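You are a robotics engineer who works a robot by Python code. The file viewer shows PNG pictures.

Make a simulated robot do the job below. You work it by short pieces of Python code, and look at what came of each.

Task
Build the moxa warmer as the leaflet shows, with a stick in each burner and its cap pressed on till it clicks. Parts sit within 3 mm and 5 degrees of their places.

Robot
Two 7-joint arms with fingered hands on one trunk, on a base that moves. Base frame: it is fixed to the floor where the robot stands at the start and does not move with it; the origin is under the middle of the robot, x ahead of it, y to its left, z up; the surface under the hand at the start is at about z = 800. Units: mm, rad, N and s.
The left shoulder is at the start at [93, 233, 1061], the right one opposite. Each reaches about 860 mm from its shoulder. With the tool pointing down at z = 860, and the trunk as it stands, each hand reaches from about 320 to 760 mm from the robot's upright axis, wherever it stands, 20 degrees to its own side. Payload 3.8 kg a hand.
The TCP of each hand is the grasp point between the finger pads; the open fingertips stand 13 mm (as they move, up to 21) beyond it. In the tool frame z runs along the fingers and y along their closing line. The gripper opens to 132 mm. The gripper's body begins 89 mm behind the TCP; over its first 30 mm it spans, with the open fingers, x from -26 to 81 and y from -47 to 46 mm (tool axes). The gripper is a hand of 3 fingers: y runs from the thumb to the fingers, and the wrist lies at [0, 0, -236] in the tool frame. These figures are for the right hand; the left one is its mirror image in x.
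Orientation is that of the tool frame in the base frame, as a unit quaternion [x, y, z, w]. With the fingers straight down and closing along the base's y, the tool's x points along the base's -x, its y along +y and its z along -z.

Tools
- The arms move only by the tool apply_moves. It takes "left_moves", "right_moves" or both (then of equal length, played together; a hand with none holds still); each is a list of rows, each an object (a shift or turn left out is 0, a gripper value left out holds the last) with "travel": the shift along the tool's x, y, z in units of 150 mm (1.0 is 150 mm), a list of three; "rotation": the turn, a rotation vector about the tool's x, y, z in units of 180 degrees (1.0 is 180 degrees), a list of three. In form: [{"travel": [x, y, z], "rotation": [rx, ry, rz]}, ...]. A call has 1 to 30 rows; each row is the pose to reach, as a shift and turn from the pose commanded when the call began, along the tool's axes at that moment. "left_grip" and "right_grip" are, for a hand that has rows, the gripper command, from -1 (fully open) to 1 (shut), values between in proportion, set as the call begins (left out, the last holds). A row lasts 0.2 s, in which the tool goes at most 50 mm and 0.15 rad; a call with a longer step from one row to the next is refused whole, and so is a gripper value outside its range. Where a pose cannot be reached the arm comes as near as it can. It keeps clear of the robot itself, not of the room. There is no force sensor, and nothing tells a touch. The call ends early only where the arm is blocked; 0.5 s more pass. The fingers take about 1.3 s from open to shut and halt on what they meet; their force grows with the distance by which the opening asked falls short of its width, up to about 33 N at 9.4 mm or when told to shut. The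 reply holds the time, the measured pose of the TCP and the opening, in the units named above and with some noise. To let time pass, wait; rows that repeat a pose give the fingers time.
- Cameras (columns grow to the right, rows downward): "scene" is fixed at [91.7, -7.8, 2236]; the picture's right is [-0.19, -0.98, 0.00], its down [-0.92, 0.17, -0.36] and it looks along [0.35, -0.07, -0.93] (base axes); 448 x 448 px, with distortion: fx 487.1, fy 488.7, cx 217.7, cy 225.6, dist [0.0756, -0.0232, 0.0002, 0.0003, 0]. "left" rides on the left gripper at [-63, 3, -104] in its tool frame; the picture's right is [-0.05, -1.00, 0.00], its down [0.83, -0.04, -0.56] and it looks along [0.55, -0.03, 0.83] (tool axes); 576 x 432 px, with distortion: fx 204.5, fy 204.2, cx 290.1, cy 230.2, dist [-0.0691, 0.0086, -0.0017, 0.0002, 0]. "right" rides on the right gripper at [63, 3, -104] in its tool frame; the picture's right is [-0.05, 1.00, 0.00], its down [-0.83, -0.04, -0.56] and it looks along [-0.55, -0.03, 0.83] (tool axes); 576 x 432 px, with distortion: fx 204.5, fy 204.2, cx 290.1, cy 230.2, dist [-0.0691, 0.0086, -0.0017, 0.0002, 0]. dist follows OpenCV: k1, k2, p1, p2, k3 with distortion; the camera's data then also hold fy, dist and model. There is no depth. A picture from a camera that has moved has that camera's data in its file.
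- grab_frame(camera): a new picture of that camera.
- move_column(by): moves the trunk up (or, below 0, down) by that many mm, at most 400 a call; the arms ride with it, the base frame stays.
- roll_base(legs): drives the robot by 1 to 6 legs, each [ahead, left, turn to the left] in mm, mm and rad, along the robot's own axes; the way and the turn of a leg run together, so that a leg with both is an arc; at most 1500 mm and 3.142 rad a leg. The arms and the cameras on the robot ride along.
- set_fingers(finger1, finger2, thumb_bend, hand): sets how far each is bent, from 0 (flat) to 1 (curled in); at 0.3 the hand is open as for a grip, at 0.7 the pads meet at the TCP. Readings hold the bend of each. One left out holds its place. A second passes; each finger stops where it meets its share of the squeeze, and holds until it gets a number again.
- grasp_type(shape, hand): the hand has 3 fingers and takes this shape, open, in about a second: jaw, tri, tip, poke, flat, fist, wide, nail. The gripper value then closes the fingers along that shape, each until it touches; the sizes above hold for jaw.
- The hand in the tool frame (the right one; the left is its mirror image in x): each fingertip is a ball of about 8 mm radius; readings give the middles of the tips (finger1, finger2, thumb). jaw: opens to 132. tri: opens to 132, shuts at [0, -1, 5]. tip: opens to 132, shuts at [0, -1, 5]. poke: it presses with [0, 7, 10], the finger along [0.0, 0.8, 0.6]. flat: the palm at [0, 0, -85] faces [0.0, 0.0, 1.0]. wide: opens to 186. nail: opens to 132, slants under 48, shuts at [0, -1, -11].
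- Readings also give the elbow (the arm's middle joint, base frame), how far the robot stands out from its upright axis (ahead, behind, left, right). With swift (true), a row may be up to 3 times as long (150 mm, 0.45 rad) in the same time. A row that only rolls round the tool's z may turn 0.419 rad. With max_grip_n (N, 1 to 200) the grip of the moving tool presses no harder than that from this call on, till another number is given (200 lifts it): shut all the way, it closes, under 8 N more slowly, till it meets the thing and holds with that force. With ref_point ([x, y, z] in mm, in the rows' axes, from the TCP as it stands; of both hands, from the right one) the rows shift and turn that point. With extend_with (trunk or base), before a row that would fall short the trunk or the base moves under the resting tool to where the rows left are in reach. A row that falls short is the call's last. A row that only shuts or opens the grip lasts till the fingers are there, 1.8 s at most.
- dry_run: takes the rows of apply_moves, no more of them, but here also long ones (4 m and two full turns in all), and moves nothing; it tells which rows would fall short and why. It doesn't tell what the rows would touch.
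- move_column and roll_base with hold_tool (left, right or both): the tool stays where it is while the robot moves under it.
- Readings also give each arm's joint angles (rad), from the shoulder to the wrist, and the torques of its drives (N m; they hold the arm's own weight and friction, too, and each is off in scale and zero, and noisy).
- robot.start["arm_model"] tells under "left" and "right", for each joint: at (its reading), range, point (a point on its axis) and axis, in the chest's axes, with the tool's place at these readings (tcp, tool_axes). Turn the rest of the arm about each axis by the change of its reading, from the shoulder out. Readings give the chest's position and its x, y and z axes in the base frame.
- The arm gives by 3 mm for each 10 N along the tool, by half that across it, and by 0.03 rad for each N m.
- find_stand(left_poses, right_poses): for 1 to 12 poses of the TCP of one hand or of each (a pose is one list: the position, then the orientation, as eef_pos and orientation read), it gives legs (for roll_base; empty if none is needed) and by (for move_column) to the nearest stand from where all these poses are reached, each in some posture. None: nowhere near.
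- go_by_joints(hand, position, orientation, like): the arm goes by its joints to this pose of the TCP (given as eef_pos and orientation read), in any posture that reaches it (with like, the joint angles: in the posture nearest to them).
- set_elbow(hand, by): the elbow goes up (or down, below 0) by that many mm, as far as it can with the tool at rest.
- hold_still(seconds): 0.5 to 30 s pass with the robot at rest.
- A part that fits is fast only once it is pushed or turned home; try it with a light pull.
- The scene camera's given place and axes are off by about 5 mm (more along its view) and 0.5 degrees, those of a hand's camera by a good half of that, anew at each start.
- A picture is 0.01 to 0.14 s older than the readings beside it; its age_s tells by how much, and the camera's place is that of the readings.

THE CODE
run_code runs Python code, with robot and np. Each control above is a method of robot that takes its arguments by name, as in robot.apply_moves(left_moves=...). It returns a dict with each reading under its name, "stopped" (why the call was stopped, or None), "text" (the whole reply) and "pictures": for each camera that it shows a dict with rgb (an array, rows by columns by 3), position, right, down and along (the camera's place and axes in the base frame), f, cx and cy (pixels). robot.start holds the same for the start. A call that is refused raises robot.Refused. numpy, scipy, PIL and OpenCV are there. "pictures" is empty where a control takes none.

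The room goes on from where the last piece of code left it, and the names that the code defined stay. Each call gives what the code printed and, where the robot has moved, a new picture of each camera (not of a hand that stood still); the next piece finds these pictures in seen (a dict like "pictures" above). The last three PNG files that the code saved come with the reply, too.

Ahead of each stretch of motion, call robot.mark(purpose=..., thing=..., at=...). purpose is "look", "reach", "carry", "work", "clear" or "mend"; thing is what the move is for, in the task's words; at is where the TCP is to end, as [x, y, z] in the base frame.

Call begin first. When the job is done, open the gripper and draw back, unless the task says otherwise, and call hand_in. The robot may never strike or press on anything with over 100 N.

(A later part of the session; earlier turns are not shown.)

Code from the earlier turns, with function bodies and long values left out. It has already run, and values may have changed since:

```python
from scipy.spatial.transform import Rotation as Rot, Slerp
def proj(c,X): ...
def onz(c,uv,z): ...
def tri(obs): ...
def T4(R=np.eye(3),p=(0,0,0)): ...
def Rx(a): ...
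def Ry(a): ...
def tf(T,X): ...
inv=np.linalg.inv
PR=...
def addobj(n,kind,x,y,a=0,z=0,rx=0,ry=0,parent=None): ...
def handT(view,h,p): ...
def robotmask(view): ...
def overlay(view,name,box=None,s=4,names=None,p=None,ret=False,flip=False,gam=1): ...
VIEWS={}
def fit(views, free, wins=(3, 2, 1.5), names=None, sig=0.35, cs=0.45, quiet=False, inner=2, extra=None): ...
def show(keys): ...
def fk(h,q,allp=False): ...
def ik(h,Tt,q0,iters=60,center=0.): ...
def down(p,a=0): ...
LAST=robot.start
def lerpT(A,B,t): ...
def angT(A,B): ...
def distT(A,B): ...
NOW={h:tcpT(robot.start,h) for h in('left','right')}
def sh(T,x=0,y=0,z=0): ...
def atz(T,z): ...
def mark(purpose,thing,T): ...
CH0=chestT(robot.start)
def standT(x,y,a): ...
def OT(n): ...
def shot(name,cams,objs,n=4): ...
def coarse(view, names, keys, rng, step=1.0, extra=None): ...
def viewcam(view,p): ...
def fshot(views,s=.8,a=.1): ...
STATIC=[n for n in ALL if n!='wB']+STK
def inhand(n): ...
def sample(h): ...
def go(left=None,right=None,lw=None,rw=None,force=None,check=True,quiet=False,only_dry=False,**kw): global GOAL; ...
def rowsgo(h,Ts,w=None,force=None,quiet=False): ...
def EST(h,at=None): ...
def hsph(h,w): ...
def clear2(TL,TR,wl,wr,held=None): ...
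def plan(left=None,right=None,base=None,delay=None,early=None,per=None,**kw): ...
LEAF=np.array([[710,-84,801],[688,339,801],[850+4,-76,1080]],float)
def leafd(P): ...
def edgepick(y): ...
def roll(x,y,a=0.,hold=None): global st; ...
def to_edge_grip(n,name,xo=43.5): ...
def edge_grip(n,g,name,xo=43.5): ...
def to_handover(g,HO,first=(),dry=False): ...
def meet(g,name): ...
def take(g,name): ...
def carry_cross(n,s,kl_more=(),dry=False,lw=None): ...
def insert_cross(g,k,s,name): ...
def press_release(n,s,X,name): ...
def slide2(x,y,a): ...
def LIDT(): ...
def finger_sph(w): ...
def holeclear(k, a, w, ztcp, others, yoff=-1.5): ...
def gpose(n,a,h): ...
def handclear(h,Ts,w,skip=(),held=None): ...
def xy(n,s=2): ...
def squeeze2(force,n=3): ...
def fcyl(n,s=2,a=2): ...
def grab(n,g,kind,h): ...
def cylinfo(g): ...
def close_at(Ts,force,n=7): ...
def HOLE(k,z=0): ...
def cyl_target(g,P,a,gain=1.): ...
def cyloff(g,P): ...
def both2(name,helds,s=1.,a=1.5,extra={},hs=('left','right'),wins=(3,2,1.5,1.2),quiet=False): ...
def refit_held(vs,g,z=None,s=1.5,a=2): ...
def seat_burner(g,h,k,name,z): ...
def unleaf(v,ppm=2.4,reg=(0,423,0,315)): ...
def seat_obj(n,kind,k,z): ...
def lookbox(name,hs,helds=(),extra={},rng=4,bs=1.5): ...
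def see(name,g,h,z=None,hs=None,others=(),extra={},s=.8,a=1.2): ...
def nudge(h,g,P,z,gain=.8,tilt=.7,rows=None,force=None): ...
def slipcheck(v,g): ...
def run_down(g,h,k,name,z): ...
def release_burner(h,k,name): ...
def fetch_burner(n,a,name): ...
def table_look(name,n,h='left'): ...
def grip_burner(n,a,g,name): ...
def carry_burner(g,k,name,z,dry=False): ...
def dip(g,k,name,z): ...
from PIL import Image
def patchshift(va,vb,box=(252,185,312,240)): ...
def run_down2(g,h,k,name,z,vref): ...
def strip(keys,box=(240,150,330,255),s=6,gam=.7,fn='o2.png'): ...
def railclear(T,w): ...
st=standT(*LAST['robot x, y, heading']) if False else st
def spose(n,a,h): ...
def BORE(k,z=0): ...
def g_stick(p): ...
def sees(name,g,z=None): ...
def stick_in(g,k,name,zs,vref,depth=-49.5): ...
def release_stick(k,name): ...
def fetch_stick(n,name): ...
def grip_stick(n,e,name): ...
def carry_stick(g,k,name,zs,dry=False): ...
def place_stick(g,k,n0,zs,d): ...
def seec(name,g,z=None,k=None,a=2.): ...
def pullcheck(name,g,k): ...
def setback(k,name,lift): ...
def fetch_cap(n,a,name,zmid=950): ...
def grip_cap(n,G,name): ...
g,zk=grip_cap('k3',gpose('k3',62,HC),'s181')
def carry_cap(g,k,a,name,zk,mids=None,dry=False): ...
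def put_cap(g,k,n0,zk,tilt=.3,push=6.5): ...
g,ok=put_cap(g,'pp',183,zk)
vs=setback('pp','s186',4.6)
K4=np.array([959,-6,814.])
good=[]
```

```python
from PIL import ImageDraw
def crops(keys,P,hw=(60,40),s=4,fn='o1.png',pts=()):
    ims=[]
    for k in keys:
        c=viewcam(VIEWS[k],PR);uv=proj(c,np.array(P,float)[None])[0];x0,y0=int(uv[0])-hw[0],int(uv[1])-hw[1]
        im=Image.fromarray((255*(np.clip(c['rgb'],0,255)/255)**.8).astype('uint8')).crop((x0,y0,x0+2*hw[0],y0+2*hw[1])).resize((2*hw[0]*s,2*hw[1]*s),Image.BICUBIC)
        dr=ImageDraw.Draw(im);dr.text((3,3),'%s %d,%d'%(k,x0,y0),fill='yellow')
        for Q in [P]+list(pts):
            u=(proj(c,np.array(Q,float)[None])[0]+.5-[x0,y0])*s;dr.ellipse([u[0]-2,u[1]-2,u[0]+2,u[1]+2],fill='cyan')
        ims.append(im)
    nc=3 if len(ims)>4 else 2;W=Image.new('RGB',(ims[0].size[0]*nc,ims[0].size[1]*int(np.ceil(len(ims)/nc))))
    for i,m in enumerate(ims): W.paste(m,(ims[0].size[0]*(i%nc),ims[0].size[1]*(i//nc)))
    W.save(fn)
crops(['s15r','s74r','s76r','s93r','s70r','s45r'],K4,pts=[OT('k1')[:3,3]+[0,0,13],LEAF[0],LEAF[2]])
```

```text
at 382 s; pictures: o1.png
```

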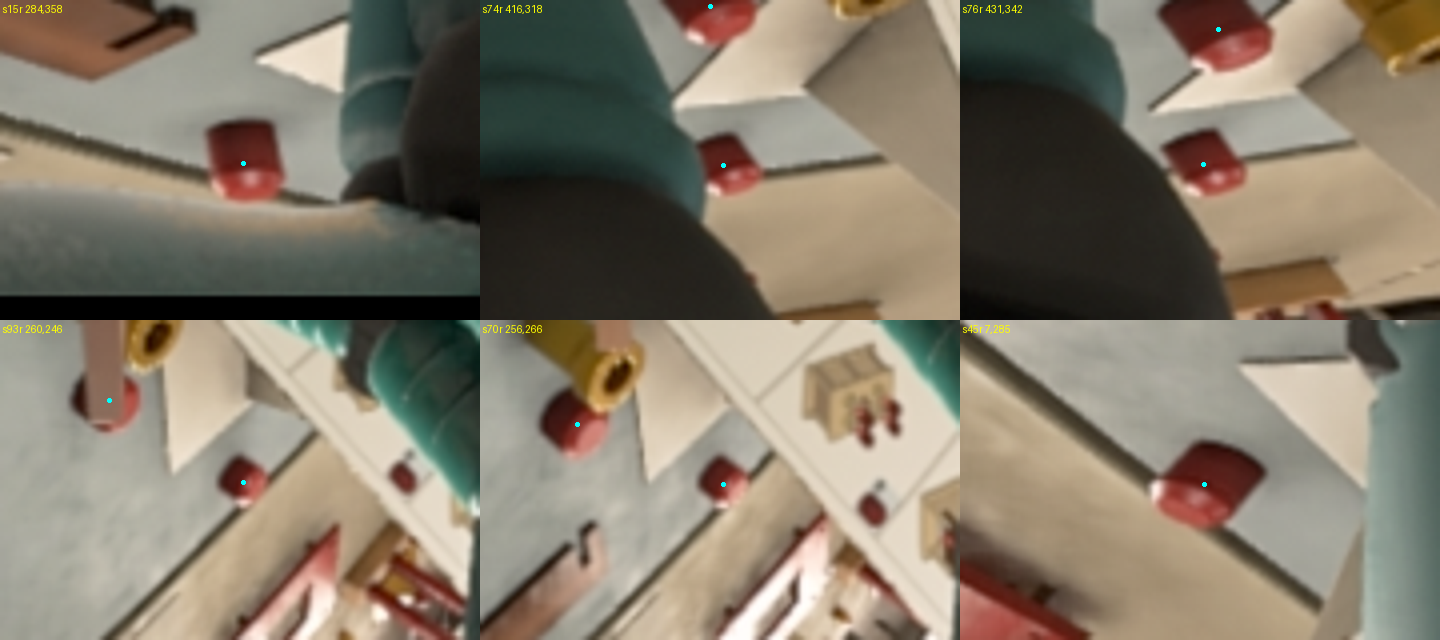

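```python
addobj('k4','cap',959,-6)
print(OT('k4')[:3,3])
VK=[dict(VIEWS[k],objs=['k4']) for k in('s15r','s45r','s76r','s93r','s70r','s9r','s103r','s74r')]
s_=fit(VK,xy('k4',10),wins=(3,2,1.5),names=['k4'],quiet=True);show(xy('k4'));print({k:(x[0],round(x[1],2)) for k,x in s_.items()})
C=lambda k:viewcam(VIEWS[k],PR)
print('foot corner',tri([(C(k),np.array(u)-.5) for k,u in(('s15r',(348,372.5)),('s76r',(478,369)),('s93r',(303,284.7)),('s45r',(77,295.7)))]))
print('rib foot',tri([(C(k),np.array(u)-.5) for k,u in(('s74r',(497.2,340)),('s76r',(515.2,364)),('s93r',(322,266)))]))
tops=[]
for k,v_ in VIEWS.items():
    try: c=viewcam(v_,PR)
    except Exception: continue
    d=LEAF[2]-c['position']
    if d@c['along']<.4*np.linalg.norm(d): continue
    uv=proj(c,LEAF[2][None])[0];H,W_=c['rgb'].shape[:2]
    if 3<uv[0]<W_-3 and 3<uv[1]<H-3 and not robotmask(v_)[int(uv[1]),int(uv[0])]: tops.append(k)
print(tops)
```

```text
[959.  -6. 801.]
k4.x=958.77(0.24) k4.y=-4.84(0.21)
{('s15r', 'k4'): (85, 0.47), ('s45r', 'k4'): (85, 0.26), ('s76r', 'k4'): (88, 0.27), ('s93r', 'k4'): (76, 0.26), ('s70r', 'k4'): (74, 0.22), ('s9r', 'k4'): (87, 0.33), ('s103r', 'k4'): (77, 0.22), ('s74r', 'k4'): (75, 0.34)}
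foot corner (array([898.9 , -76.25, 802.11]), [[-0.3, -0.1], [0.2, 0.6], [-0.5, -0.2], [0.3, 0.1]])
rib foot (array([881.99,   4.27, 805.74]), [[-0.4, -0.1], [0.2, 0.2], [0.1, -0.3]])
['s0s', 's1s', 's3r', 's3s', 's4s', 's15s', 's20r', 's21r', 's22r', 's23r', 's70r', 's71r', 's72r', 's73r', 's93r', 's94r', 's94br', 's94cr', 's104r', 's104br', 's105r', 's109r', 's110r', 's111r', 's112r', 's113r', 's114r', 's115r', 's116r']
at 382 s; pictures: none, as the robot has not moved
```

```python
crops(['s0s','s3r','s20r','s70r','s93r','s109r'],LEAF[2],hw=(40,30),s=6)
print(CH0); print(LAST['trunk travel left (down, up)'],LAST['stands out'],LAST['chest position'])
print(robot.start['arm_model']['left']['range'])
```

```text
[[   0.87    0.      0.49   47.3 ]
 [   0.      1.      0.     -0.1 ]
 [  -0.49    0.      0.87 1049.9 ]
 [   0.      0.      0.      1.  ]]
[-353.0, 128.0] [736.0, 280.0, 307.0, 405.0] [101.9, -247.6, 1052.6]
[[-1.15192, 2.96706], [-0.40143, 2.56563], [-2.56563, 2.56563], [0.03491, 2.51327], [-2.86234, 2.86234], [-2.00713, 2.00713], [-3.00197, 3.00197]]
at 382 s; pictures: o1.png
```

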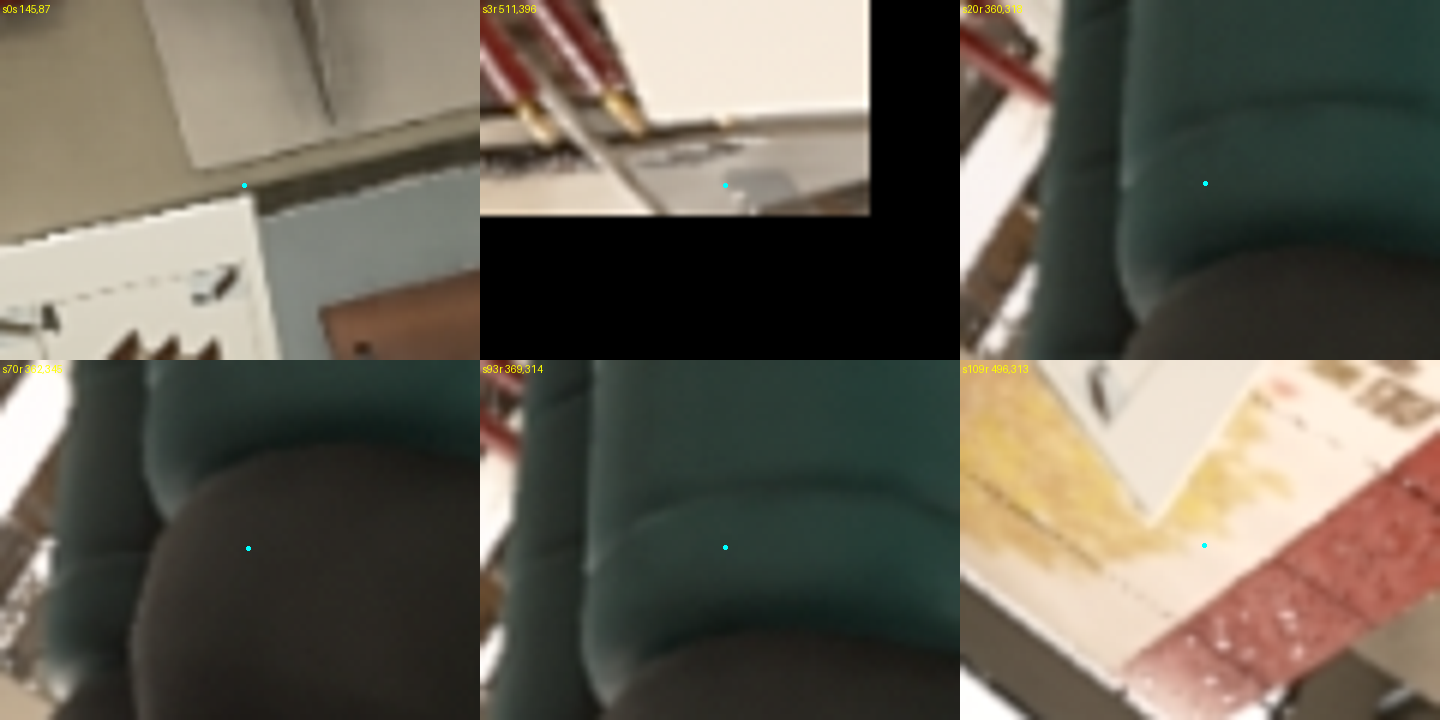

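```python
X,res=tri([(C(k),np.array(u)-.5) for k,u in(('s0s',(186.7,119.3)),('s3r',(539.7,416.3)),('s109r',(527.7,340.8)))]);print(X,res)
v_=VIEWS['s0s'];c=C('s0s');print(proj(c,LEAF))
im=Image.fromarray(np.clip(c['rgb'],0,255).astype('uint8')).crop((0,0,448,300)).resize((1344,900),Image.BICUBIC);im.save('o1.png')
im=Image.fromarray(np.clip(C('s109r')['rgb'],0,255).astype('uint8')).resize((1152,864),Image.BICUBIC);im.save('o2.png')
```

```text
[ 857.91  -79.   1066.58] [[0.1, -0.1], [0.0, 0.2], [-0.1, -0.3]]
[[200.12 204.93]
 [ 66.65 234.94]
 [185.21 117.34]]
at 382 s; pictures: o1.png, o2.png
```

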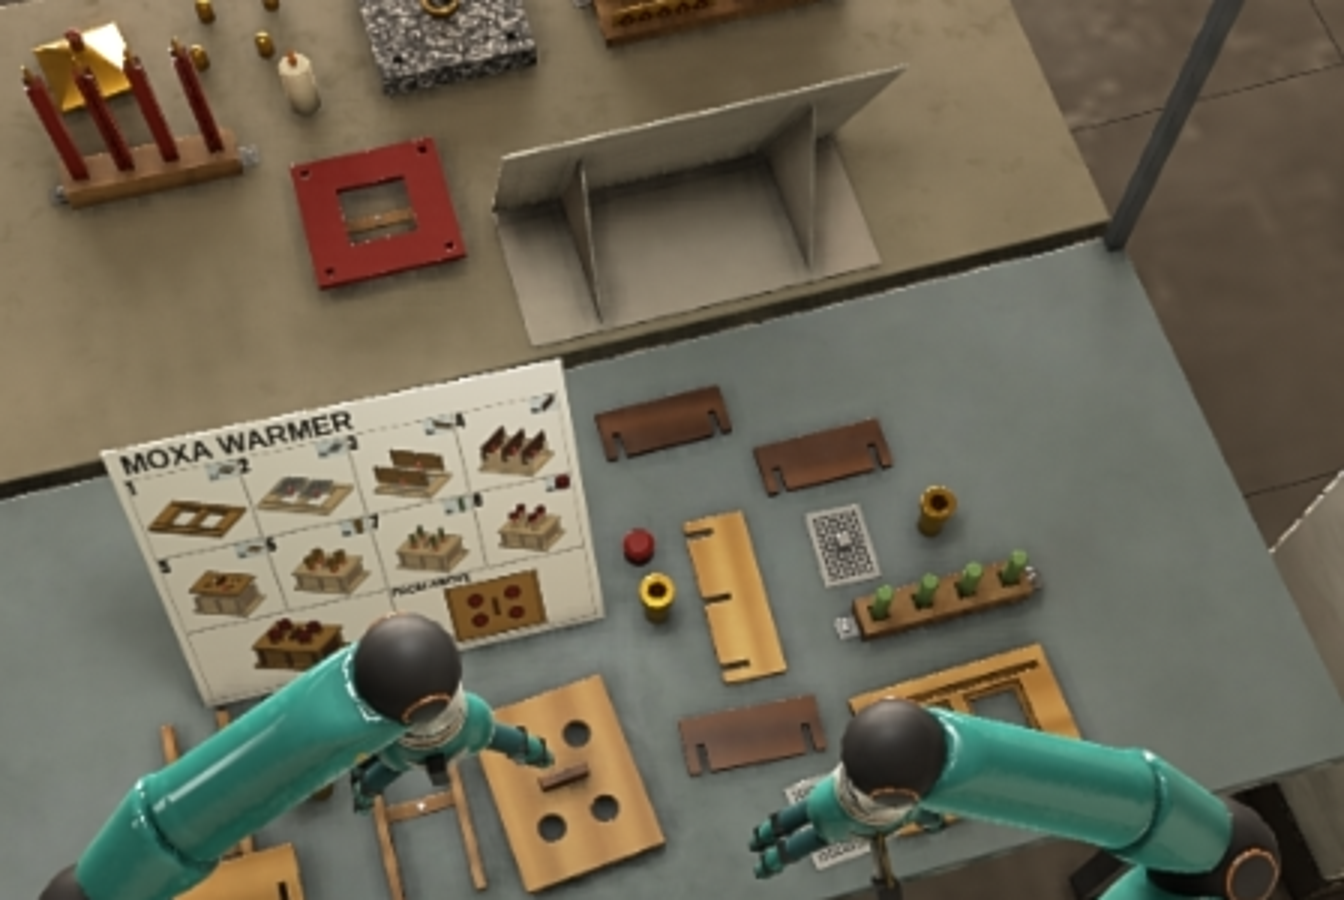

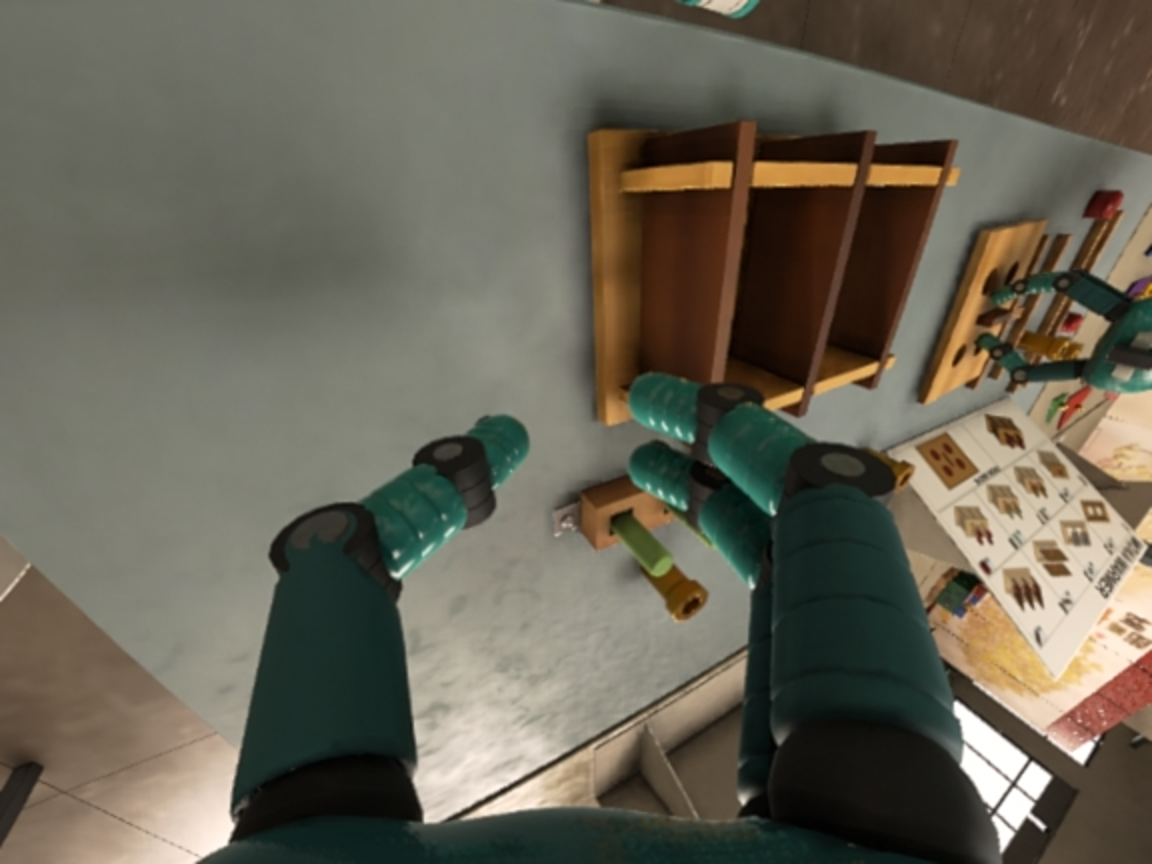

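```python
LEAF[2]=[858,-79,1067]
qL=np.array(LAST['left_joint angles']);qR=np.array(LAST['right_joint angles'])
T_,ax_,pt_=fk('left',qL,True);Wd=tf(st@CH0,pt_);print(Wd.round(0),LAST['left_elbow'],np.linalg.norm(Wd[3]-Wd[1]),np.linalg.norm(Wd[5]-Wd[3]))
RIB=np.array([[882,4.3,805],[716,-4,805],[822,1,1003.]])
def trid(P,Tt):
    # distance to a triangle by sampling
    u=np.linspace(0,1,14);S=np.array([Tt[0]*a+Tt[1]*b+Tt[2]*(1-a-b) for a in u for b in u if a+b<=1.0001])
    return np.linalg.norm(P[:,None]-S[None],axis=2).min(1)
def armsph(h,q,stand):
    T,ax,pt=fk(h,q,True);W=tf(stand@CH0,pt);sh_,el,wr=W[1],W[3],W[5];S=[]
    for t in np.linspace(0,1,8): S.append([*(sh_+(el-sh_)*t),55])
    for t in np.linspace(0,1,14): S.append([*(el+(wr-el)*t),52-10*t if t<.95 else 46])
    return np.array(S),stand@CH0@T,el
def totalclear(h,q,stand,w=50):
    S,T,el=armsph(h,q,stand);H=hsph(h,w);P=np.r_[S[:,:3],tf(T,H[:,:3])];R=np.r_[S[:,3],H[:,3]]
    d=np.minimum(leafd(P)-2,trid(P,RIB))-R;return d[:len(S)].min(),d[len(S):].min(),el
def tpose(n,a,tilt,h=None,tx=0):
    # fingers' middle at 14.3 over the cap's foot; tilt about the closing axis
    c=OT(n)[:3,3]+[0,0,14.5 if h is None else h];return down(c,a)@T4(Ry(tilt)[:3,:3] if Ry(0).shape[0]==4 else Ry(tilt))@T4(Rx(tx)[:3,:3])@T4(p=(0,-1.5,-4.6))
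print(tpose('k4',-90,25).round(2),tf(tpose('k4',-90,25),[0,0,-236]))
```

```text
[[ 120.  -72. 1040.]
 [ 149.  -13. 1060.]
 [ 243.  -31. 1076.]
 [ 455. -103. 1115.]
 [ 481. -198. 1127.]
 [ 474. -400. 1145.]
 [ 473. -398. 1090.]] [452.7, -106.0, 1118.0] 323.7701758215541 298.9698553081856
[[ -0.     1.    -0.   957.27]
 [  0.91   0.     0.42  -6.79]
 [  0.42   0.    -0.91 819.67]
 [  0.     0.     0.     1.  ]] [ 957.27 -106.52 1033.56]
at 382 s; pictures: none, as the robot has not moved
```

```python
L1,L2=324.,297.
def elbowpos(S,W,sw,h):
    d=W-S;D=np.linalg.norm(d);u=d/D
    if D>L1+L2-4: return None
    a=(L1**2-L2**2+D**2)/(2*D);r=np.sqrt(L1**2-a*a);side=np.cross([0,0,1.],u);side/=np.linalg.norm(side);up=np.cross(u,side)
    if h=='right': side=-side
    return S+a*u+r*(np.cos(np.radians(sw))*side+np.sin(np.radians(sw))*up)
def clr(h,S,T,sw):
    W=tf(T,[0,0,-236]);E=elbowpos(S,W,sw,h)
    if E is None: return -999
    t=np.linspace(0,1,16)[:,None];P=E+(W-E)*t;R=50-8*t[:,0];R[-1]=46
    return (leafd(P)-2-R).min()
# swivel of the present postures
for h,q in(('left',qL),('right',qR)):
    T,ax,pt=fk(h,q,True);Wd=tf(st@CH0,pt);W=tf(st@CH0@T,[0,0,-236]);best=min(range(-30,120),key=lambda s:np.linalg.norm(elbowpos(Wd[1],W,s,h)-Wd[3]));print(h,'swivel now',best)
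def shoulder(h,x,y,a,dz=0): return tf(standT(x,y,a),[93,233 if h=='left' else -233,1061+dz])
def edgex(y): return 368-.08*(y+230)
for h,heads in(('left',(-20,-35,-50,-65)),('right',(20,35,50,65))):
  for hd in heads:
    for tilt in(15,22,28):
        res=[]
        for y in range(-520,120,20):
            x=edgex(y)-190;S=shoulder(h,x,y,hd)
            for az in range(-150,-29,10):   # direction in which the wrist leans
                T=tpose('k4',az,tilt)
                for sw in(20,45,75):
                    res.append((clr(h,S,T,sw),y,az,sw,np.linalg.norm(tf(T,[0,0,-236])-S)))
        out=[]
        for sw in(20,45,75):
            b=max([r_ for r_ in res if r_[3]==sw and r_[4]<608],default=None);out.append(None if b is None else tuple(int(x) for x in b))
        print(h,hd,tilt,out)
```

```text
left swivel now 3
right swivel now 7
left -20 15 [(-37, -340, -130, 20, 572), (-36, -200, -130, 45, 576), (-33, -300, -120, 75, 578)]
left -20 22 [(-21, -460, -100, 20, 605), (-16, -460, -100, 45, 605), (-8, -460, -100, 75, 605)]
left -20 28 [(2, -500, -100, 20, 604), (7, -500, -100, 45, 604), (14, -500, -100, 75, 604)]
left -35 15 [(-31, -460, -90, 20, 607), (-27, -480, -100, 45, 605), (-18, -460, -90, 75, 607)]
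left -35 22 [(-4, -520, -100, 20, 604), (-1, -520, -100, 45, 604), (6, -480, -90, 75, 603)]
left -35 28 [(20, -520, -90, 20, 607), (24, -520, -90, 45, 607), (32, -520, -90, 75, 607)]
left -50 15 [(-27, -460, -100, 20, 601), (-22, -460, -100, 45, 601), (-10, -420, -80, 75, 603)]
left -50 22 [(3, -480, -90, 20, 604), (7, -480, -90, 45, 604), (15, -480, -90, 75, 604)]
left -50 28 [(24, -500, -90, 20, 602), (28, -500, -90, 45, 602), (36, -500, -90, 75, 602)]
left -65 15 [(-20, -420, -100, 20, 607), (-16, -380, -80, 45, 606), (-6, -380, -80, 75, 606)]
left -65 22 [(6, -460, -100, 20, 607), (9, -400, -80, 45, 606), (18, -400, -80, 75, 606)]
left -65 28 [(31, -460, -90, 20, 607), (34, -460, -90, 45, 607), (41, -460, -90, 75, 607)]
right 20 15 [(-36, 0, -130, 20, 606), (-36, 0, -130, 45, 606), (-38, 100, -150, 75, 587)]
right 20 22 [(-7, 20, -110, 20, 606), (-11, 20, -110, 45, 606), (-19, 20, -110, 75, 606)]
right 20 28 [(18, -80, -110, 20, 607), (15, -80, -110, 45, 607), (8, -80, -110, 75, 607)]
right 35 15 [(-4, -140, -100, 20, 604), (-9, -140, -100, 45, 604), (-17, -140, -100, 75, 604)]
right 35 22 [(22, -140, -90, 20, 605), (17, -140, -90, 45, 605), (8, -200, -100, 75, 607)]
right 35 28 [(45, -160, -90, 20, 603), (39, -160, -90, 45, 603), (30, -160, -90, 75, 603)]
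right 50 15 [(13, -200, -80, 20, 593), (7, -240, -90, 45, 595), (-2, -240, -80, 75, 606)]
right 50 22 [(38, -240, -80, 20, 599), (32, -260, -80, 45, 606), (22, -300, -90, 75, 606)]
right 50 28 [(59, -260, -80, 20, 601), (54, -280, -80, 45, 607), (44, -280, -80, 75, 607)]
right 65 15 [(22, -300, -80, 20, 588), (15, -300, -80, 45, 588), (4, -340, -80, 75, 603)]
right 65 22 [(46, -320, -80, 20, 588), (39, -340, -80, 45, 595), (28, -360, -80, 75, 603)]
right 65 28 [(67, -340, -80, 20, 590), (60, -380, -80, 45, 605), (50, -380, -80, 75, 605)]
at 382 s; pictures: none, as the robot has not moved
```

```python
for hd in(40,50,60,70):
  for tilt in(20,24,28):
    res=[]
    for y in range(-420,0,10):
        x=edgex(y)-205;S=shoulder('right',x,y,hd)
        for az in range(-120,-49,5):
            T=tpose('k4',az,tilt);D=np.linalg.norm(tf(T,[0,0,-236])-S)
            if D<603: res.append((clr('right',S,T,10),x,y,az,D))
    print(hd,tilt,[int(x) for x in max(res)] if res else None)
# hips: project rings round the robot's axis at table height
def rings(k,fn,stand):
    c=C(k);im=Image.fromarray((255*(np.clip(c['rgb'],0,255)/255)**.8).astype('uint8')).resize((1152,864),Image.BICUBIC);dr=ImageDraw.Draw(im)
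    for R_,col in((140,'yellow'),(175,'cyan'),(205,'red')):
        P=tf(stand,np.array([[R_*np.cos(t),R_*np.sin(t),790] for t in np.linspace(-1.9,1.9,90)]))
        P=P[(P-c['position'])@c['along']>.3*np.linalg.norm(P-c['position'],axis=1)]
        for u in (proj(c,P)+.5)*2: dr.ellipse([u[0]-1.5,u[1]-1.5,u[0]+1.5,u[1]+1.5],fill=col)
    im.save(fn)
rings('s186l','o1.png',st);rings('s179l','o2.png',st);rings('s173l','o3.png',st)
```

```text
40 20 [15, 156, -150, -95, 601]
40 24 [30, 159, -180, -95, 602]
40 28 [45, 157, -160, -90, 601]
50 20 [26, 161, -210, -85, 599]
50 24 [40, 162, -220, -85, 598]
50 28 [55, 163, -240, -85, 600]
60 20 [33, 165, -260, -80, 596]
60 24 [46, 167, -290, -85, 593]
60 28 [61, 167, -290, -80, 599]
70 20 [35, 169, -310, -80, 592]
70 24 [49, 171, -330, -80, 595]
70 28 [63, 171, -340, -80, 595]
at 382 s; pictures: o1.png, o2.png, o3.png
```

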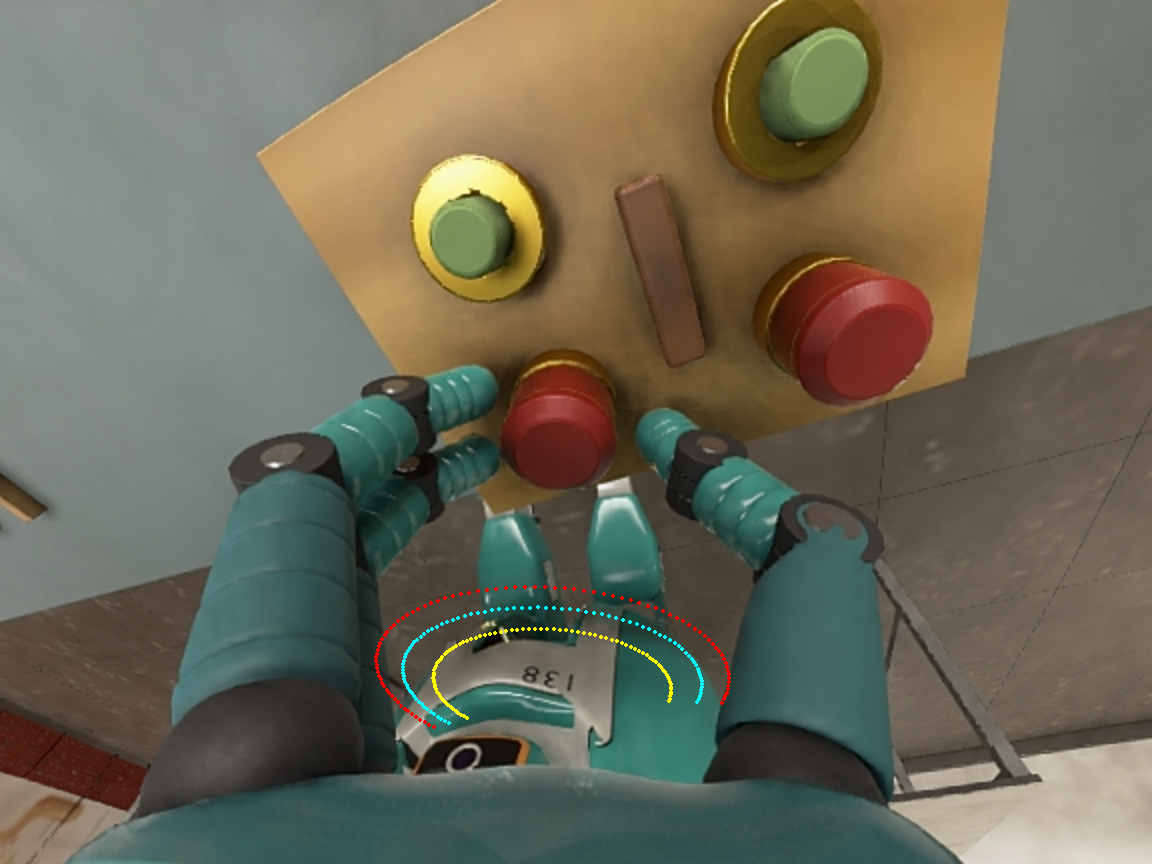

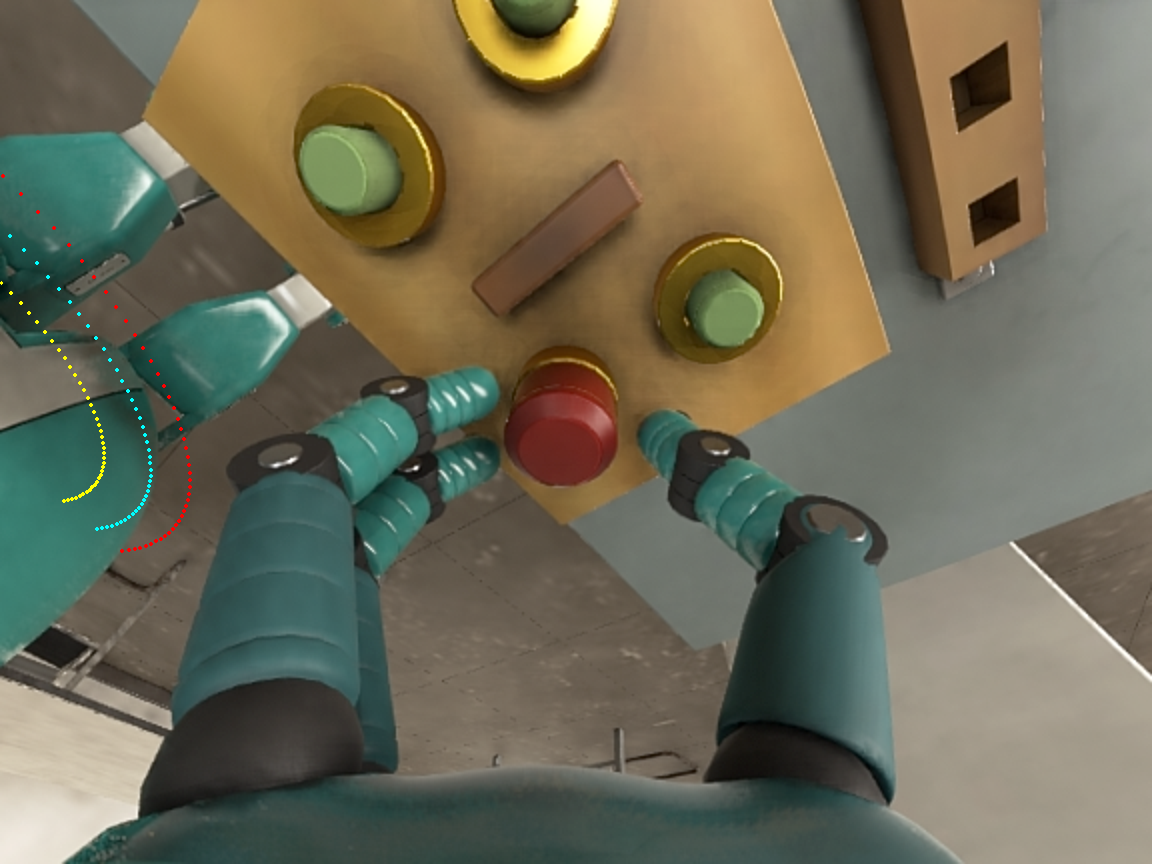

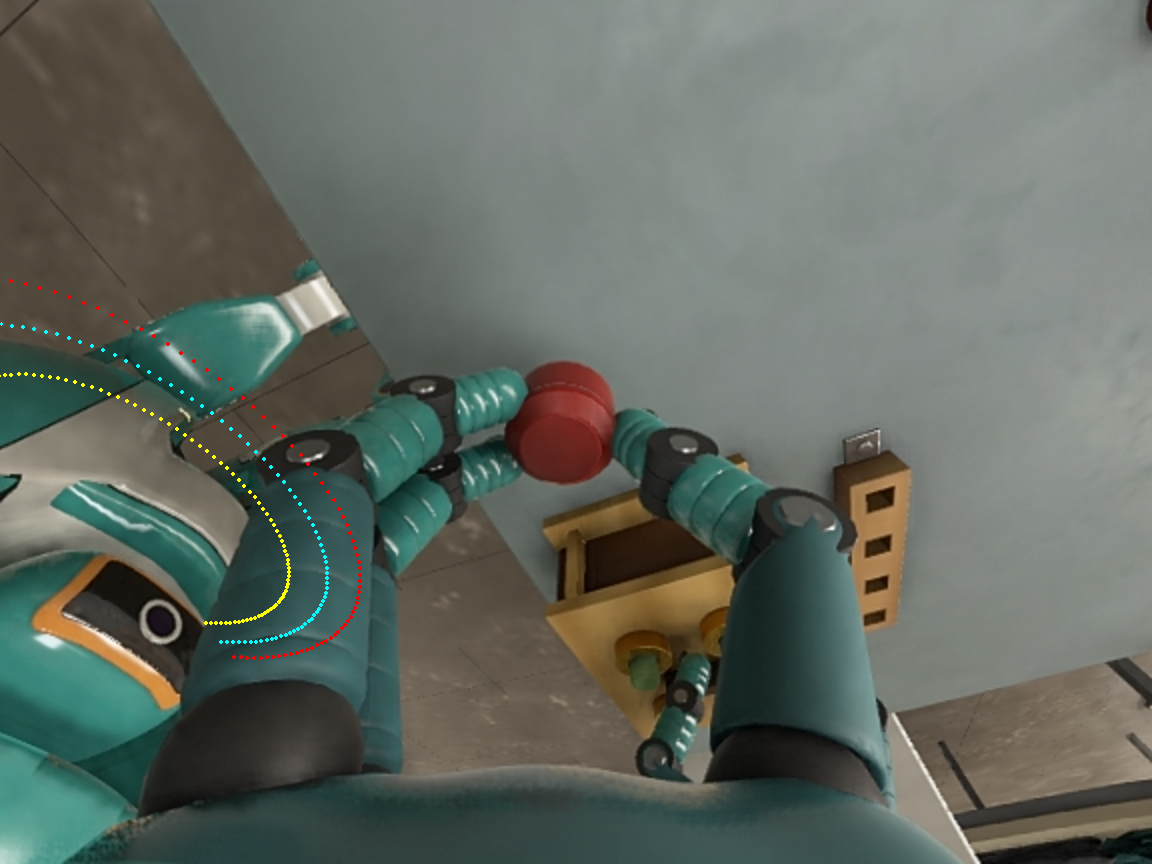

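```python
for k,u in(('s76r',(503.5,380.3)),('s76r',(528.5,377)),('s45r',(27,301)),('s45r',(87,350)),('s15r',(304,391)),('s15r',(364,405))): print(k,onz(C(k),np.array(u)-.5,801).round(0))
F3=standT(165,-222,50);M=F3@inv(st)
RW=M@NOW['right'];LW=M@sh(NOW['left'],z=45);print('riding: right',RW[:3,3].round(0),'left',LW[:3,3].round(0))
G4=tpose('k4',-85,25)
def along_(T,d): return T@T4(p=(0,0,-d))
keys=[RW,sh(along_(G4,70),-30,-110,0),along_(G4,70),along_(G4,18),G4]
def simclear(h,keys,stand,q0,w=50):
    q=np.array(q0);Cc=inv(stand@CH0)
    for A,B in zip(keys,keys[1:]):
        n=int(max(distT(A,B)/30,angT(A,B)/.2))+1;me=0;mm=9;ca=ch=999
        for t in np.linspace(0,1,n+1)[1:]:
            q,e,m=ik(h,Cc@lerpT(A,B,t),q,14,center=.0);me=max(me,e);mm=min(mm,m);a,b,el=totalclear(h,q,stand,w);ca=min(ca,a);ch=min(ch,b)
        print(h,B[:3,3].round(0),'err %.1f marg %.2f arm %d hand %d'%(me,mm,ca,ch),q.round(2),'elbow',el.round(0))
    return q
print('left riding clearance',[int(min(totalclear('left',qL,standT(55.6+110*t,-246+24*t,50*t))[:2])) for t in np.linspace(0,1,7)])
print('right riding clearance',[int(min(totalclear('right',qR,standT(55.6+110*t,-246+24*t,50*t),70)[:2])) for t in np.linspace(0,1,7)])
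print([ (standT(55.6+110*t,-246+24*t,50*t)@inv(st)@NOW['right'])[:3,3].round(0).tolist() for t in np.linspace(0,1,7)])
```

```text
s76r [999.  72. 801.]
s76r [998. 151. 801.]
s45r [1015.  -59.  801.]
s45r [1012.  110.  801.]
s15r [1009.  -63.  801.]
s15r [986. 106. 801.]
riding: right [728. 152. 945.] left [542.  -1. 958.]
left riding clearance [318, 292, 233, 190, 165, 165, 167]
right riding clearance [306, 204, 105, 3, -10, -12, -9]
[[704.0, -437.0, 945.0], [743.0, -337.0, 945.0], [768.0, -235.0, 945.0], [779.0, -133.0, 945.0], [775.0, -33.0, 945.0], [758.0, 62.0, 945.0], [728.0, 152.0, 945.0]]
at 382 s; pictures: none, as the robot has not moved
```

```python
H1=down((700,-275,935),-100);LWAIT=down((420,-170,950),60)
q=simclear('right',[NOW['right'],H1],st,qR,48)
r0=LAST['robot x, y, heading']
def arcstand(t,x1,y1,a1):
    B0=standT(r0[0],r0[1],np.degrees(r0[2]));M=inv(B0)@standT(x1,y1,a1);th=np.radians(a1)-r0[2]
    V=lambda th:np.array([[np.sin(th),-(1-np.cos(th))],[1-np.cos(th),np.sin(th)]])/th
    d=np.linalg.solve(V(th),M[:2,3]);p=V(th*max(t,1e-6))@d*t;return B0@standT(p[0],p[1],np.degrees(th*t))
for t in np.linspace(0,1,7):
    S_=arcstand(t,165,-222,50);q,e,m=ik('right',inv(S_@CH0)@H1,q,20);a,b,el=totalclear('right',q,S_);Lr=S_@inv(st)@LWAIT
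    print(S_[:2,3].round(0),'edge',int(edgex(S_[1,3])-S_[0,3]),'err %.1f marg %.2f'%(e,m),q.round(2),el.round(0),int(a),int(b),'left at',Lr[:3,3].round(0))
keys=[H1,sh(along_(G4,75),-40,-110,0),along_(G4,75),along_(G4,20),G4]
q4=simclear('right',keys,F3,q,46)
simclear('left',[NOW['left'],sh(NOW['left'],z=40),LWAIT],st,qL,42)
crops(['s0s','s15r','s45r','s76r'],[1010,-60,801],hw=(40,30),s=8,pts=[[1010,-60,831],[1010,-120,801],[1010,-120,831],[1030,-120,801],[1030,-60,801]])
```

```text
right [ 700. -275.  935.] err 0.0 marg 0.31 arm 226 hand 155 [ 2.26  0.52 -1.38  0.77  1.74 -1.7   0.93] elbow [ 466. -456. 1128.]
[  56. -246.] edge 313 err 0.0 marg 0.31 [ 2.26  0.52 -1.38  0.77  1.74 -1.7   0.93] [ 466. -456. 1128.] 226 155 left at [ 420. -170.  950.]
[  75. -249.] edge 294 err 0.0 marg 0.32 [ 2.2   0.85 -1.36  1.2   1.77 -1.69  1.17] [ 515. -507. 1132.] 226 155 left at [ 424. -121.  950.]
[  94. -249.] edge 275 err 0.0 marg 0.33 [ 2.15  1.14 -1.34  1.51  1.8  -1.67  1.33] [ 554. -533. 1134.] 226 155 left at [421. -72. 950.]
[ 113. -246.] edge 256 err 0.0 marg 0.35 [ 2.11  1.42 -1.32  1.76  1.83 -1.66  1.44] [ 583. -548. 1137.] 226 155 left at [411. -24. 950.]
[ 131. -241.] edge 237 err 0.0 marg 0.37 [ 2.06  1.71 -1.31  1.96  1.87 -1.64  1.5 ] [ 600. -555. 1142.] 226 155 left at [395.  23. 950.]
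[ 149. -233.] edge 219 err 0.0 marg 0.38 [ 2.03  2.02 -1.31  2.13  1.92 -1.62  1.5 ] [ 602. -557. 1148.] 226 155 left at [371.  66. 950.]
[ 165. -222.] edge 202 err 0.0 marg 0.23 [ 2.02  2.34 -1.34  2.26  1.96 -1.61  1.45] [ 588. -551. 1148.] 226 155 left at [342. 105. 950.]
right [ 920. -148.  888.] err 0.0 marg 0.27 arm 138 hand 58 [ 1.99  1.84 -1.66  1.31  2.24 -1.19  0.57] elbow [ 693. -429. 1131.]
right [960. -38. 888.] err 0.0 marg 0.60 arm 74 hand 65 [ 2.    1.45 -1.64  0.86  2.26 -1.26  0.55] elbow [ 724. -309. 1111.]
right [958. -15. 838.] err 0.0 marg 0.57 arm 49 hand 47 [ 1.91  1.37 -1.64  0.83  2.29 -1.17  0.53] elbow [ 727. -290. 1089.]
right [957.  -7. 820.] err 0.0 marg 0.56 arm 44 hand 39 [ 1.88  1.34 -1.63  0.81  2.31 -1.14  0.52] elbow [ 728. -281. 1079.]
left [ 468. -391.  953.] err 0.0 marg 0.26 arm 328 hand 370 [ 2.34  0.31 -1.21  1.36 -1.34  1.75 -0.29] elbow [ 449. -106. 1141.]
left [ 420. -170.  950.] err 0.0 marg 0.27 arm 323 hand 307 [ 2.23  1.04 -1.18  2.19 -1.18  1.64  1.16] elbow [ 425.  127. 1156.]
at 382 s; pictures: o1.png
```

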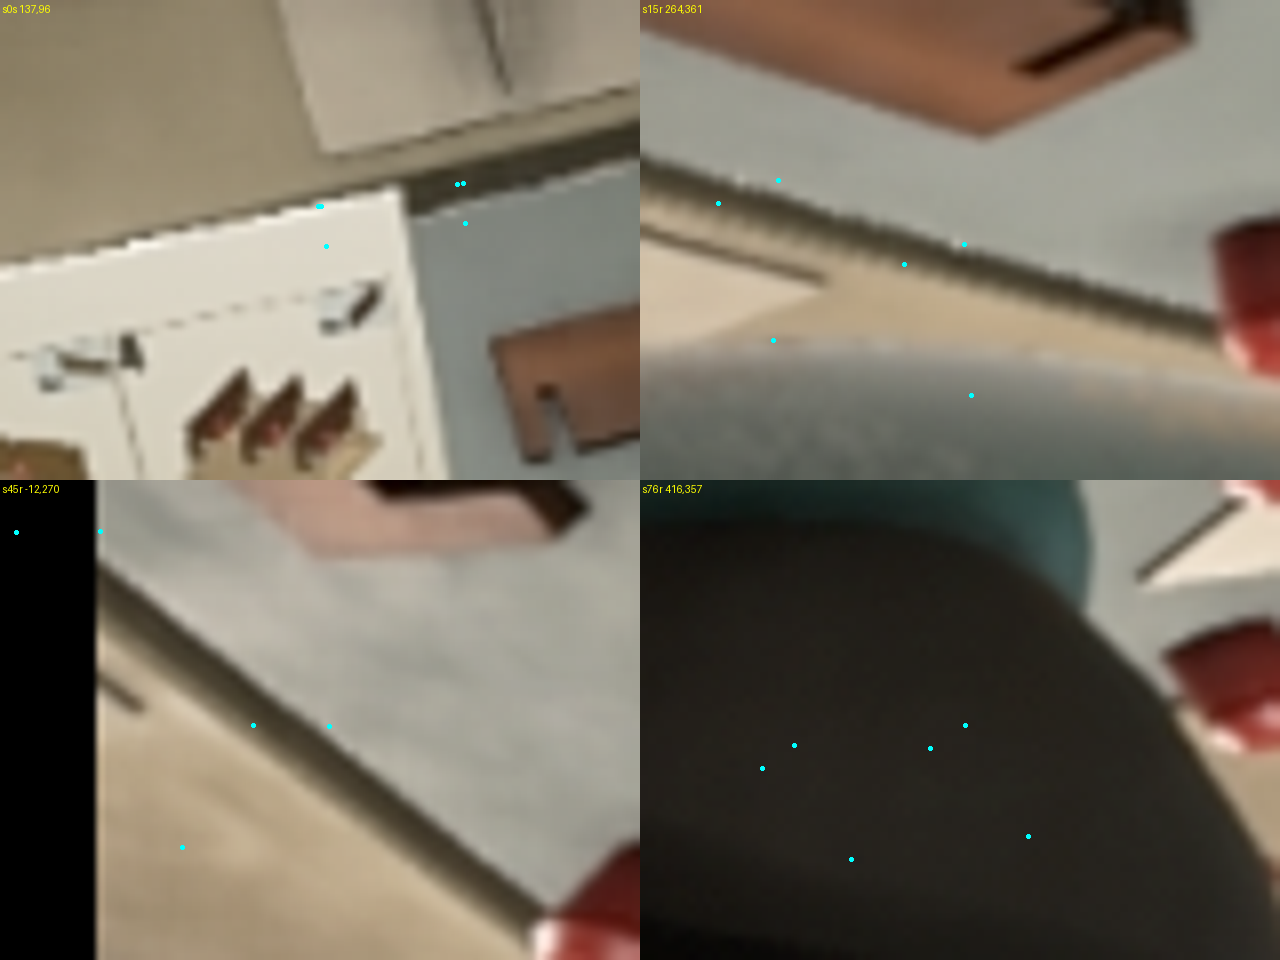

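```python
def lpose(n,a,lean,az,h=14.5):
    c=OT(n)[:3,3]+[0,0,h];d=np.array([np.cos(np.radians(az)),np.sin(np.radians(az)),0])
    R=Rot.from_rotvec(np.cross([0,0,1.],d)*np.radians(lean)).as_matrix()
    return T4(R@down(c,a)[:3,:3],c)@T4(p=(0,-1.5,-4.6))
SL=shoulder('left',55.6,-246,0.17)
for a in(-60,-75,-90):
    for lean,az in((8,180),(9,-165),(10,-155)):
        G=lpose('k1',a,lean,az);q,e,m=ik('left',inv(st@CH0)@G,qL,40);ca,ch,el=totalclear('left',q,st,48)
        tips=tf(G,np.array([[12,21,5],[-12,21,5],[0,-20,3.6]]))[:,2]-801
        print(a,lean,az,'D %d err %.1f marg %.2f arm %d hand %d'%(np.linalg.norm(tf(G,[0,0,-236])-SL),e,m,ca,ch),tips.round(1),q.round(2))
G1=lpose('k1',-80,9,-168)
EL=EST('left');kl=[sh(EL,z=36),atz(lerpT(EL,along_(G1,70),.35),945),sh(along_(G1,70),0,-12,0),along_(G1,15)]
kw=dict(v=44,w=.13,rad=26,v1=6)
simclear('left',[EL]+kl+[G1],st,qL,48)
Ts=plan(kl,None,{'left':EL},**kw);handclear('left',Ts['left'][1:],48);clear2(Ts['left'],[NOW['right']]*len(Ts['left']),48,70)
go(left=kl+[G1],only_dry=True,**kw)
```

```text
-60 8 180 D 607 err 0.0 marg 0.56 arm 63 hand 15 [15.6 17.3 12.9] [ 2.03  0.54 -1.3   0.65 -1.65  1.45 -2.06]
-60 9 -165 D 606 err 0.0 marg 0.55 arm 70 hand 20 [16.6 17.5 12.2] [ 2.04  0.53 -1.32  0.66 -1.67  1.45 -2.04]
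-60 10 -155 D 607 err 0.0 marg 0.55 arm 76 hand 24 [17.3 17.7 11.8] [ 2.05  0.52 -1.34  0.66 -1.68  1.46 -2.03]
-75 8 180 D 607 err 0.0 marg 0.56 arm 63 hand 19 [16.3 17.2 12.6] [ 2.03  0.54 -1.3   0.66 -1.65  1.45 -2.32]
-75 9 -165 D 606 err 0.0 marg 0.55 arm 70 hand 24 [17.2 17.2 12.1] [ 2.04  0.53 -1.33  0.67 -1.67  1.45 -2.3 ]
-75 10 -155 D 606 err 0.0 marg 0.55 arm 76 hand 28 [17.8 17.1 11.8] [ 2.05  0.52 -1.35  0.66 -1.68  1.46 -2.29]
-90 8 180 D 607 err 0.0 marg 0.42 arm 63 hand 24 [16.8 16.8 12.5] [ 2.03  0.54 -1.3   0.66 -1.64  1.45 -2.59]
-90 9 -165 D 606 err 0.0 marg 0.44 arm 70 hand 29 [17.5 16.6 12.2] [ 2.04  0.53 -1.33  0.67 -1.67  1.45 -2.56]
-90 10 -155 D 606 err 0.0 marg 0.45 arm 76 hand 33 [18.1 16.3 12.1] [ 2.05  0.52 -1.35  0.66 -1.68  1.46 -2.55]
left [ 468. -391.  949.] err 0.0 marg 0.26 arm 327 hand 367 [ 2.33  0.31 -1.21  1.36 -1.35  1.74 -0.29] elbow [ 450. -105. 1138.]
left [ 572. -303.  945.] err 0.0 marg 0.24 arm 307 hand 250 [ 2.26  0.5  -1.24  1.32 -1.45  1.77 -0.94] elbow [ 464.  -38. 1130.]
left [ 764. -151.  889.] err 0.0 marg 0.25 arm 114 hand 39 [ 2.13  0.56 -1.28  0.73 -1.65  1.57 -2.34] elbow [ 471.   -9. 1091.]
left [ 773. -138.  835.] err 0.0 marg 0.48 arm 78 hand 27 [ 2.05  0.56 -1.3   0.71 -1.68  1.48 -2.37] elbow [ 473.   -4. 1062.]
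left [ 775. -137.  820.] err 0.0 marg 0.55 arm 70 hand 25 [ 2.03  0.54 -1.3   0.68 -1.68  1.46 -2.38] elbow [ 473.   -8. 1055.]
left clearance {'k1': 7, 'Spm': 25, 'Cpp': 13, 'leaflet': 29}
hand-hand, hand-plate: [(106, 0), (96, 0), (78, 0), (61, 0), (51, 0), (46, 0), (52, 0), (68, 0), (87, 0), (109, 0), (132, 0), (144, 0), (150, 0), (154, 0)]
14 every row is in reach
left fingertips at the last pose, as now bent (base frame): [[807.0, -144.0, 818.0], [802.0, -120.0, 819.0], [747.0, -142.0, 811.0]]
at 382 s; pictures: scene
```

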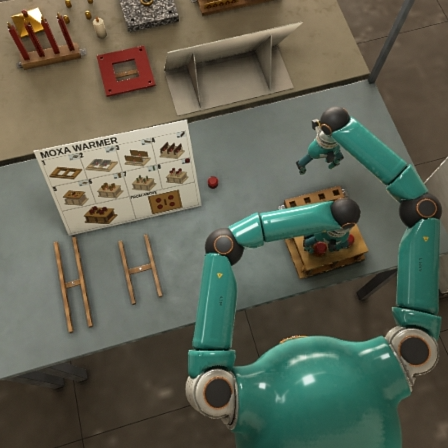

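```python
G1=lpose('k1',-80,9,-168,15.3)
kl=[sh(EL,z=36),atz(lerpT(EL,along_(G1,70),.35),945),sh(along_(G1,70),0,-12,0),along_(G1,16)]
mark('reach','cap',G1);go(left=kl,lw=48,**kw)
v=shot('s187',['left'],STATIC,n=4)[0];ks=['s187left.%d'%i for i in range(6)]
for q_ in ks: PR[q_]=0.
coarse(v,['k1'],ks[:2],4,.4)
s_=fit([v],{**fshot([v],1.5,.15),**xy('k1',1.5)},wins=(2.5,1.5,1.2),quiet=True);show(xy('k1'));print({k[1]:(x[0],round(x[1],2)) for k,x in s_.items()})
NOW['left']=handT(v,'left',PR);print('vs aim',NOW['left'][:3,3]-EST('left')[:3,3],'vs reading',NOW['left'][:3,3]-LAST['left_eef_pos']);sample('left')
print('bottom in tool',tf(inv(NOW['left']),OT('k1')[:3,3]),tf(inv(G1),OT('k1')[:3,3]));overlay(v,'o1.png',box=(180,110,400,320),s=4,gam=.8)
```

```text
rows 14
t=385.5 left pos [ 771.4 -139.4  835.6] w 46.6 tips [[-11.6, 31.4, 5.5], [12.0, 32.1, 5.9], [0.1, -32.8, 3.7]] q [2.046, 0.548, -1.309, 0.691, -1.665, 1.473, -2.382] | err mm [-1.11 -1.75 -0.82] deg [-0.21  0.07 -0.08]
coarse {'s187left.0': np.float64(-0.4), 's187left.1': np.float64(0.8)} score 14.9 median 6.0
k1.x=776.09(0.66) k1.y=-136.79(0.77)
{'k1': (94, 0.27), 'r2': (120, 0.19)}
vs aim [-1.24 -1.28 -0.82] vs reading [-0.13  0.47  0.  ]
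bottom in tool [ 1.23 -0.37 34.97] [ 0.03 -1.91 19.55]
o1.png box (180, 110, 400, 320) s 4
at 386 s; pictures: scene, left, o1.png
```

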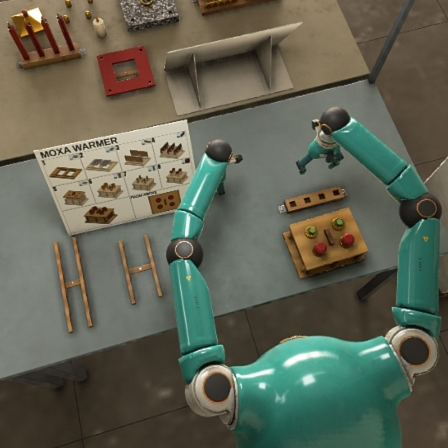

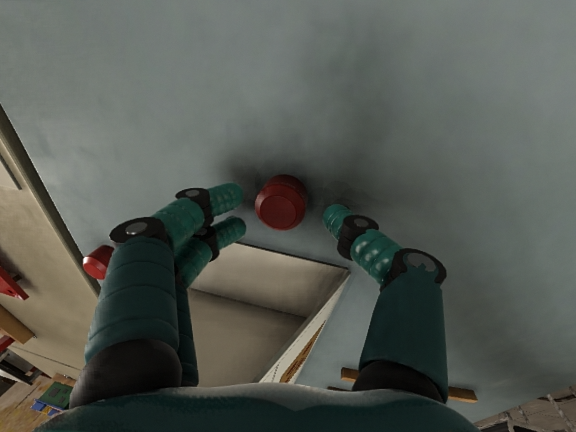

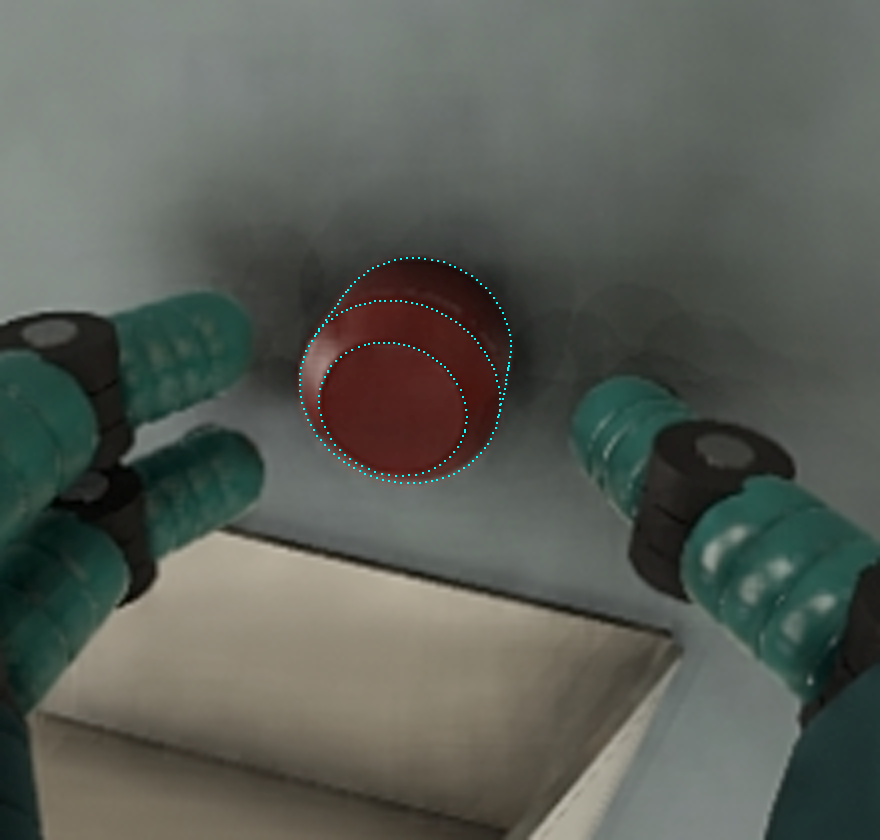

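```python
G1=lpose('k1',-80,9,-168,15.3)
g,zk=grip_cap('k1',G1,'s188');print(inhand(g).round(3))
```

```text
vs aim [1.88 0.72 0.68]
bottom in tool [-0.6  -3.09 20.09] wanted [-0.08 -0.89 19.71]
t=387.8 left pos [ 774.7 -135.2  820.2] w 25.1 tips [[-12.7, 20.2, 5.4], [12.2, 17.4, 5.8], [-0.3, -20.2, 2.6]] q [2.028, 0.531, -1.318, 0.661, -1.674, 1.45, -2.396] | err mm [ 0.35  1.8  -0.6 ] deg [ 0.19  0.05 -0.04]
gk1 bottom in tool [-1.32 -1.87 19.66] axis [-1.26 -9.08] deg
o1.png box (230, 150, 340, 260) s 6
[[-0.18  0.98  0.02 -1.32]
 [ 0.97  0.17  0.16 -1.87]
 [ 0.15  0.05 -0.99 19.66]
 [ 0.    0.    0.    1.  ]]
at 388 s; pictures: scene, left, o1.png
```

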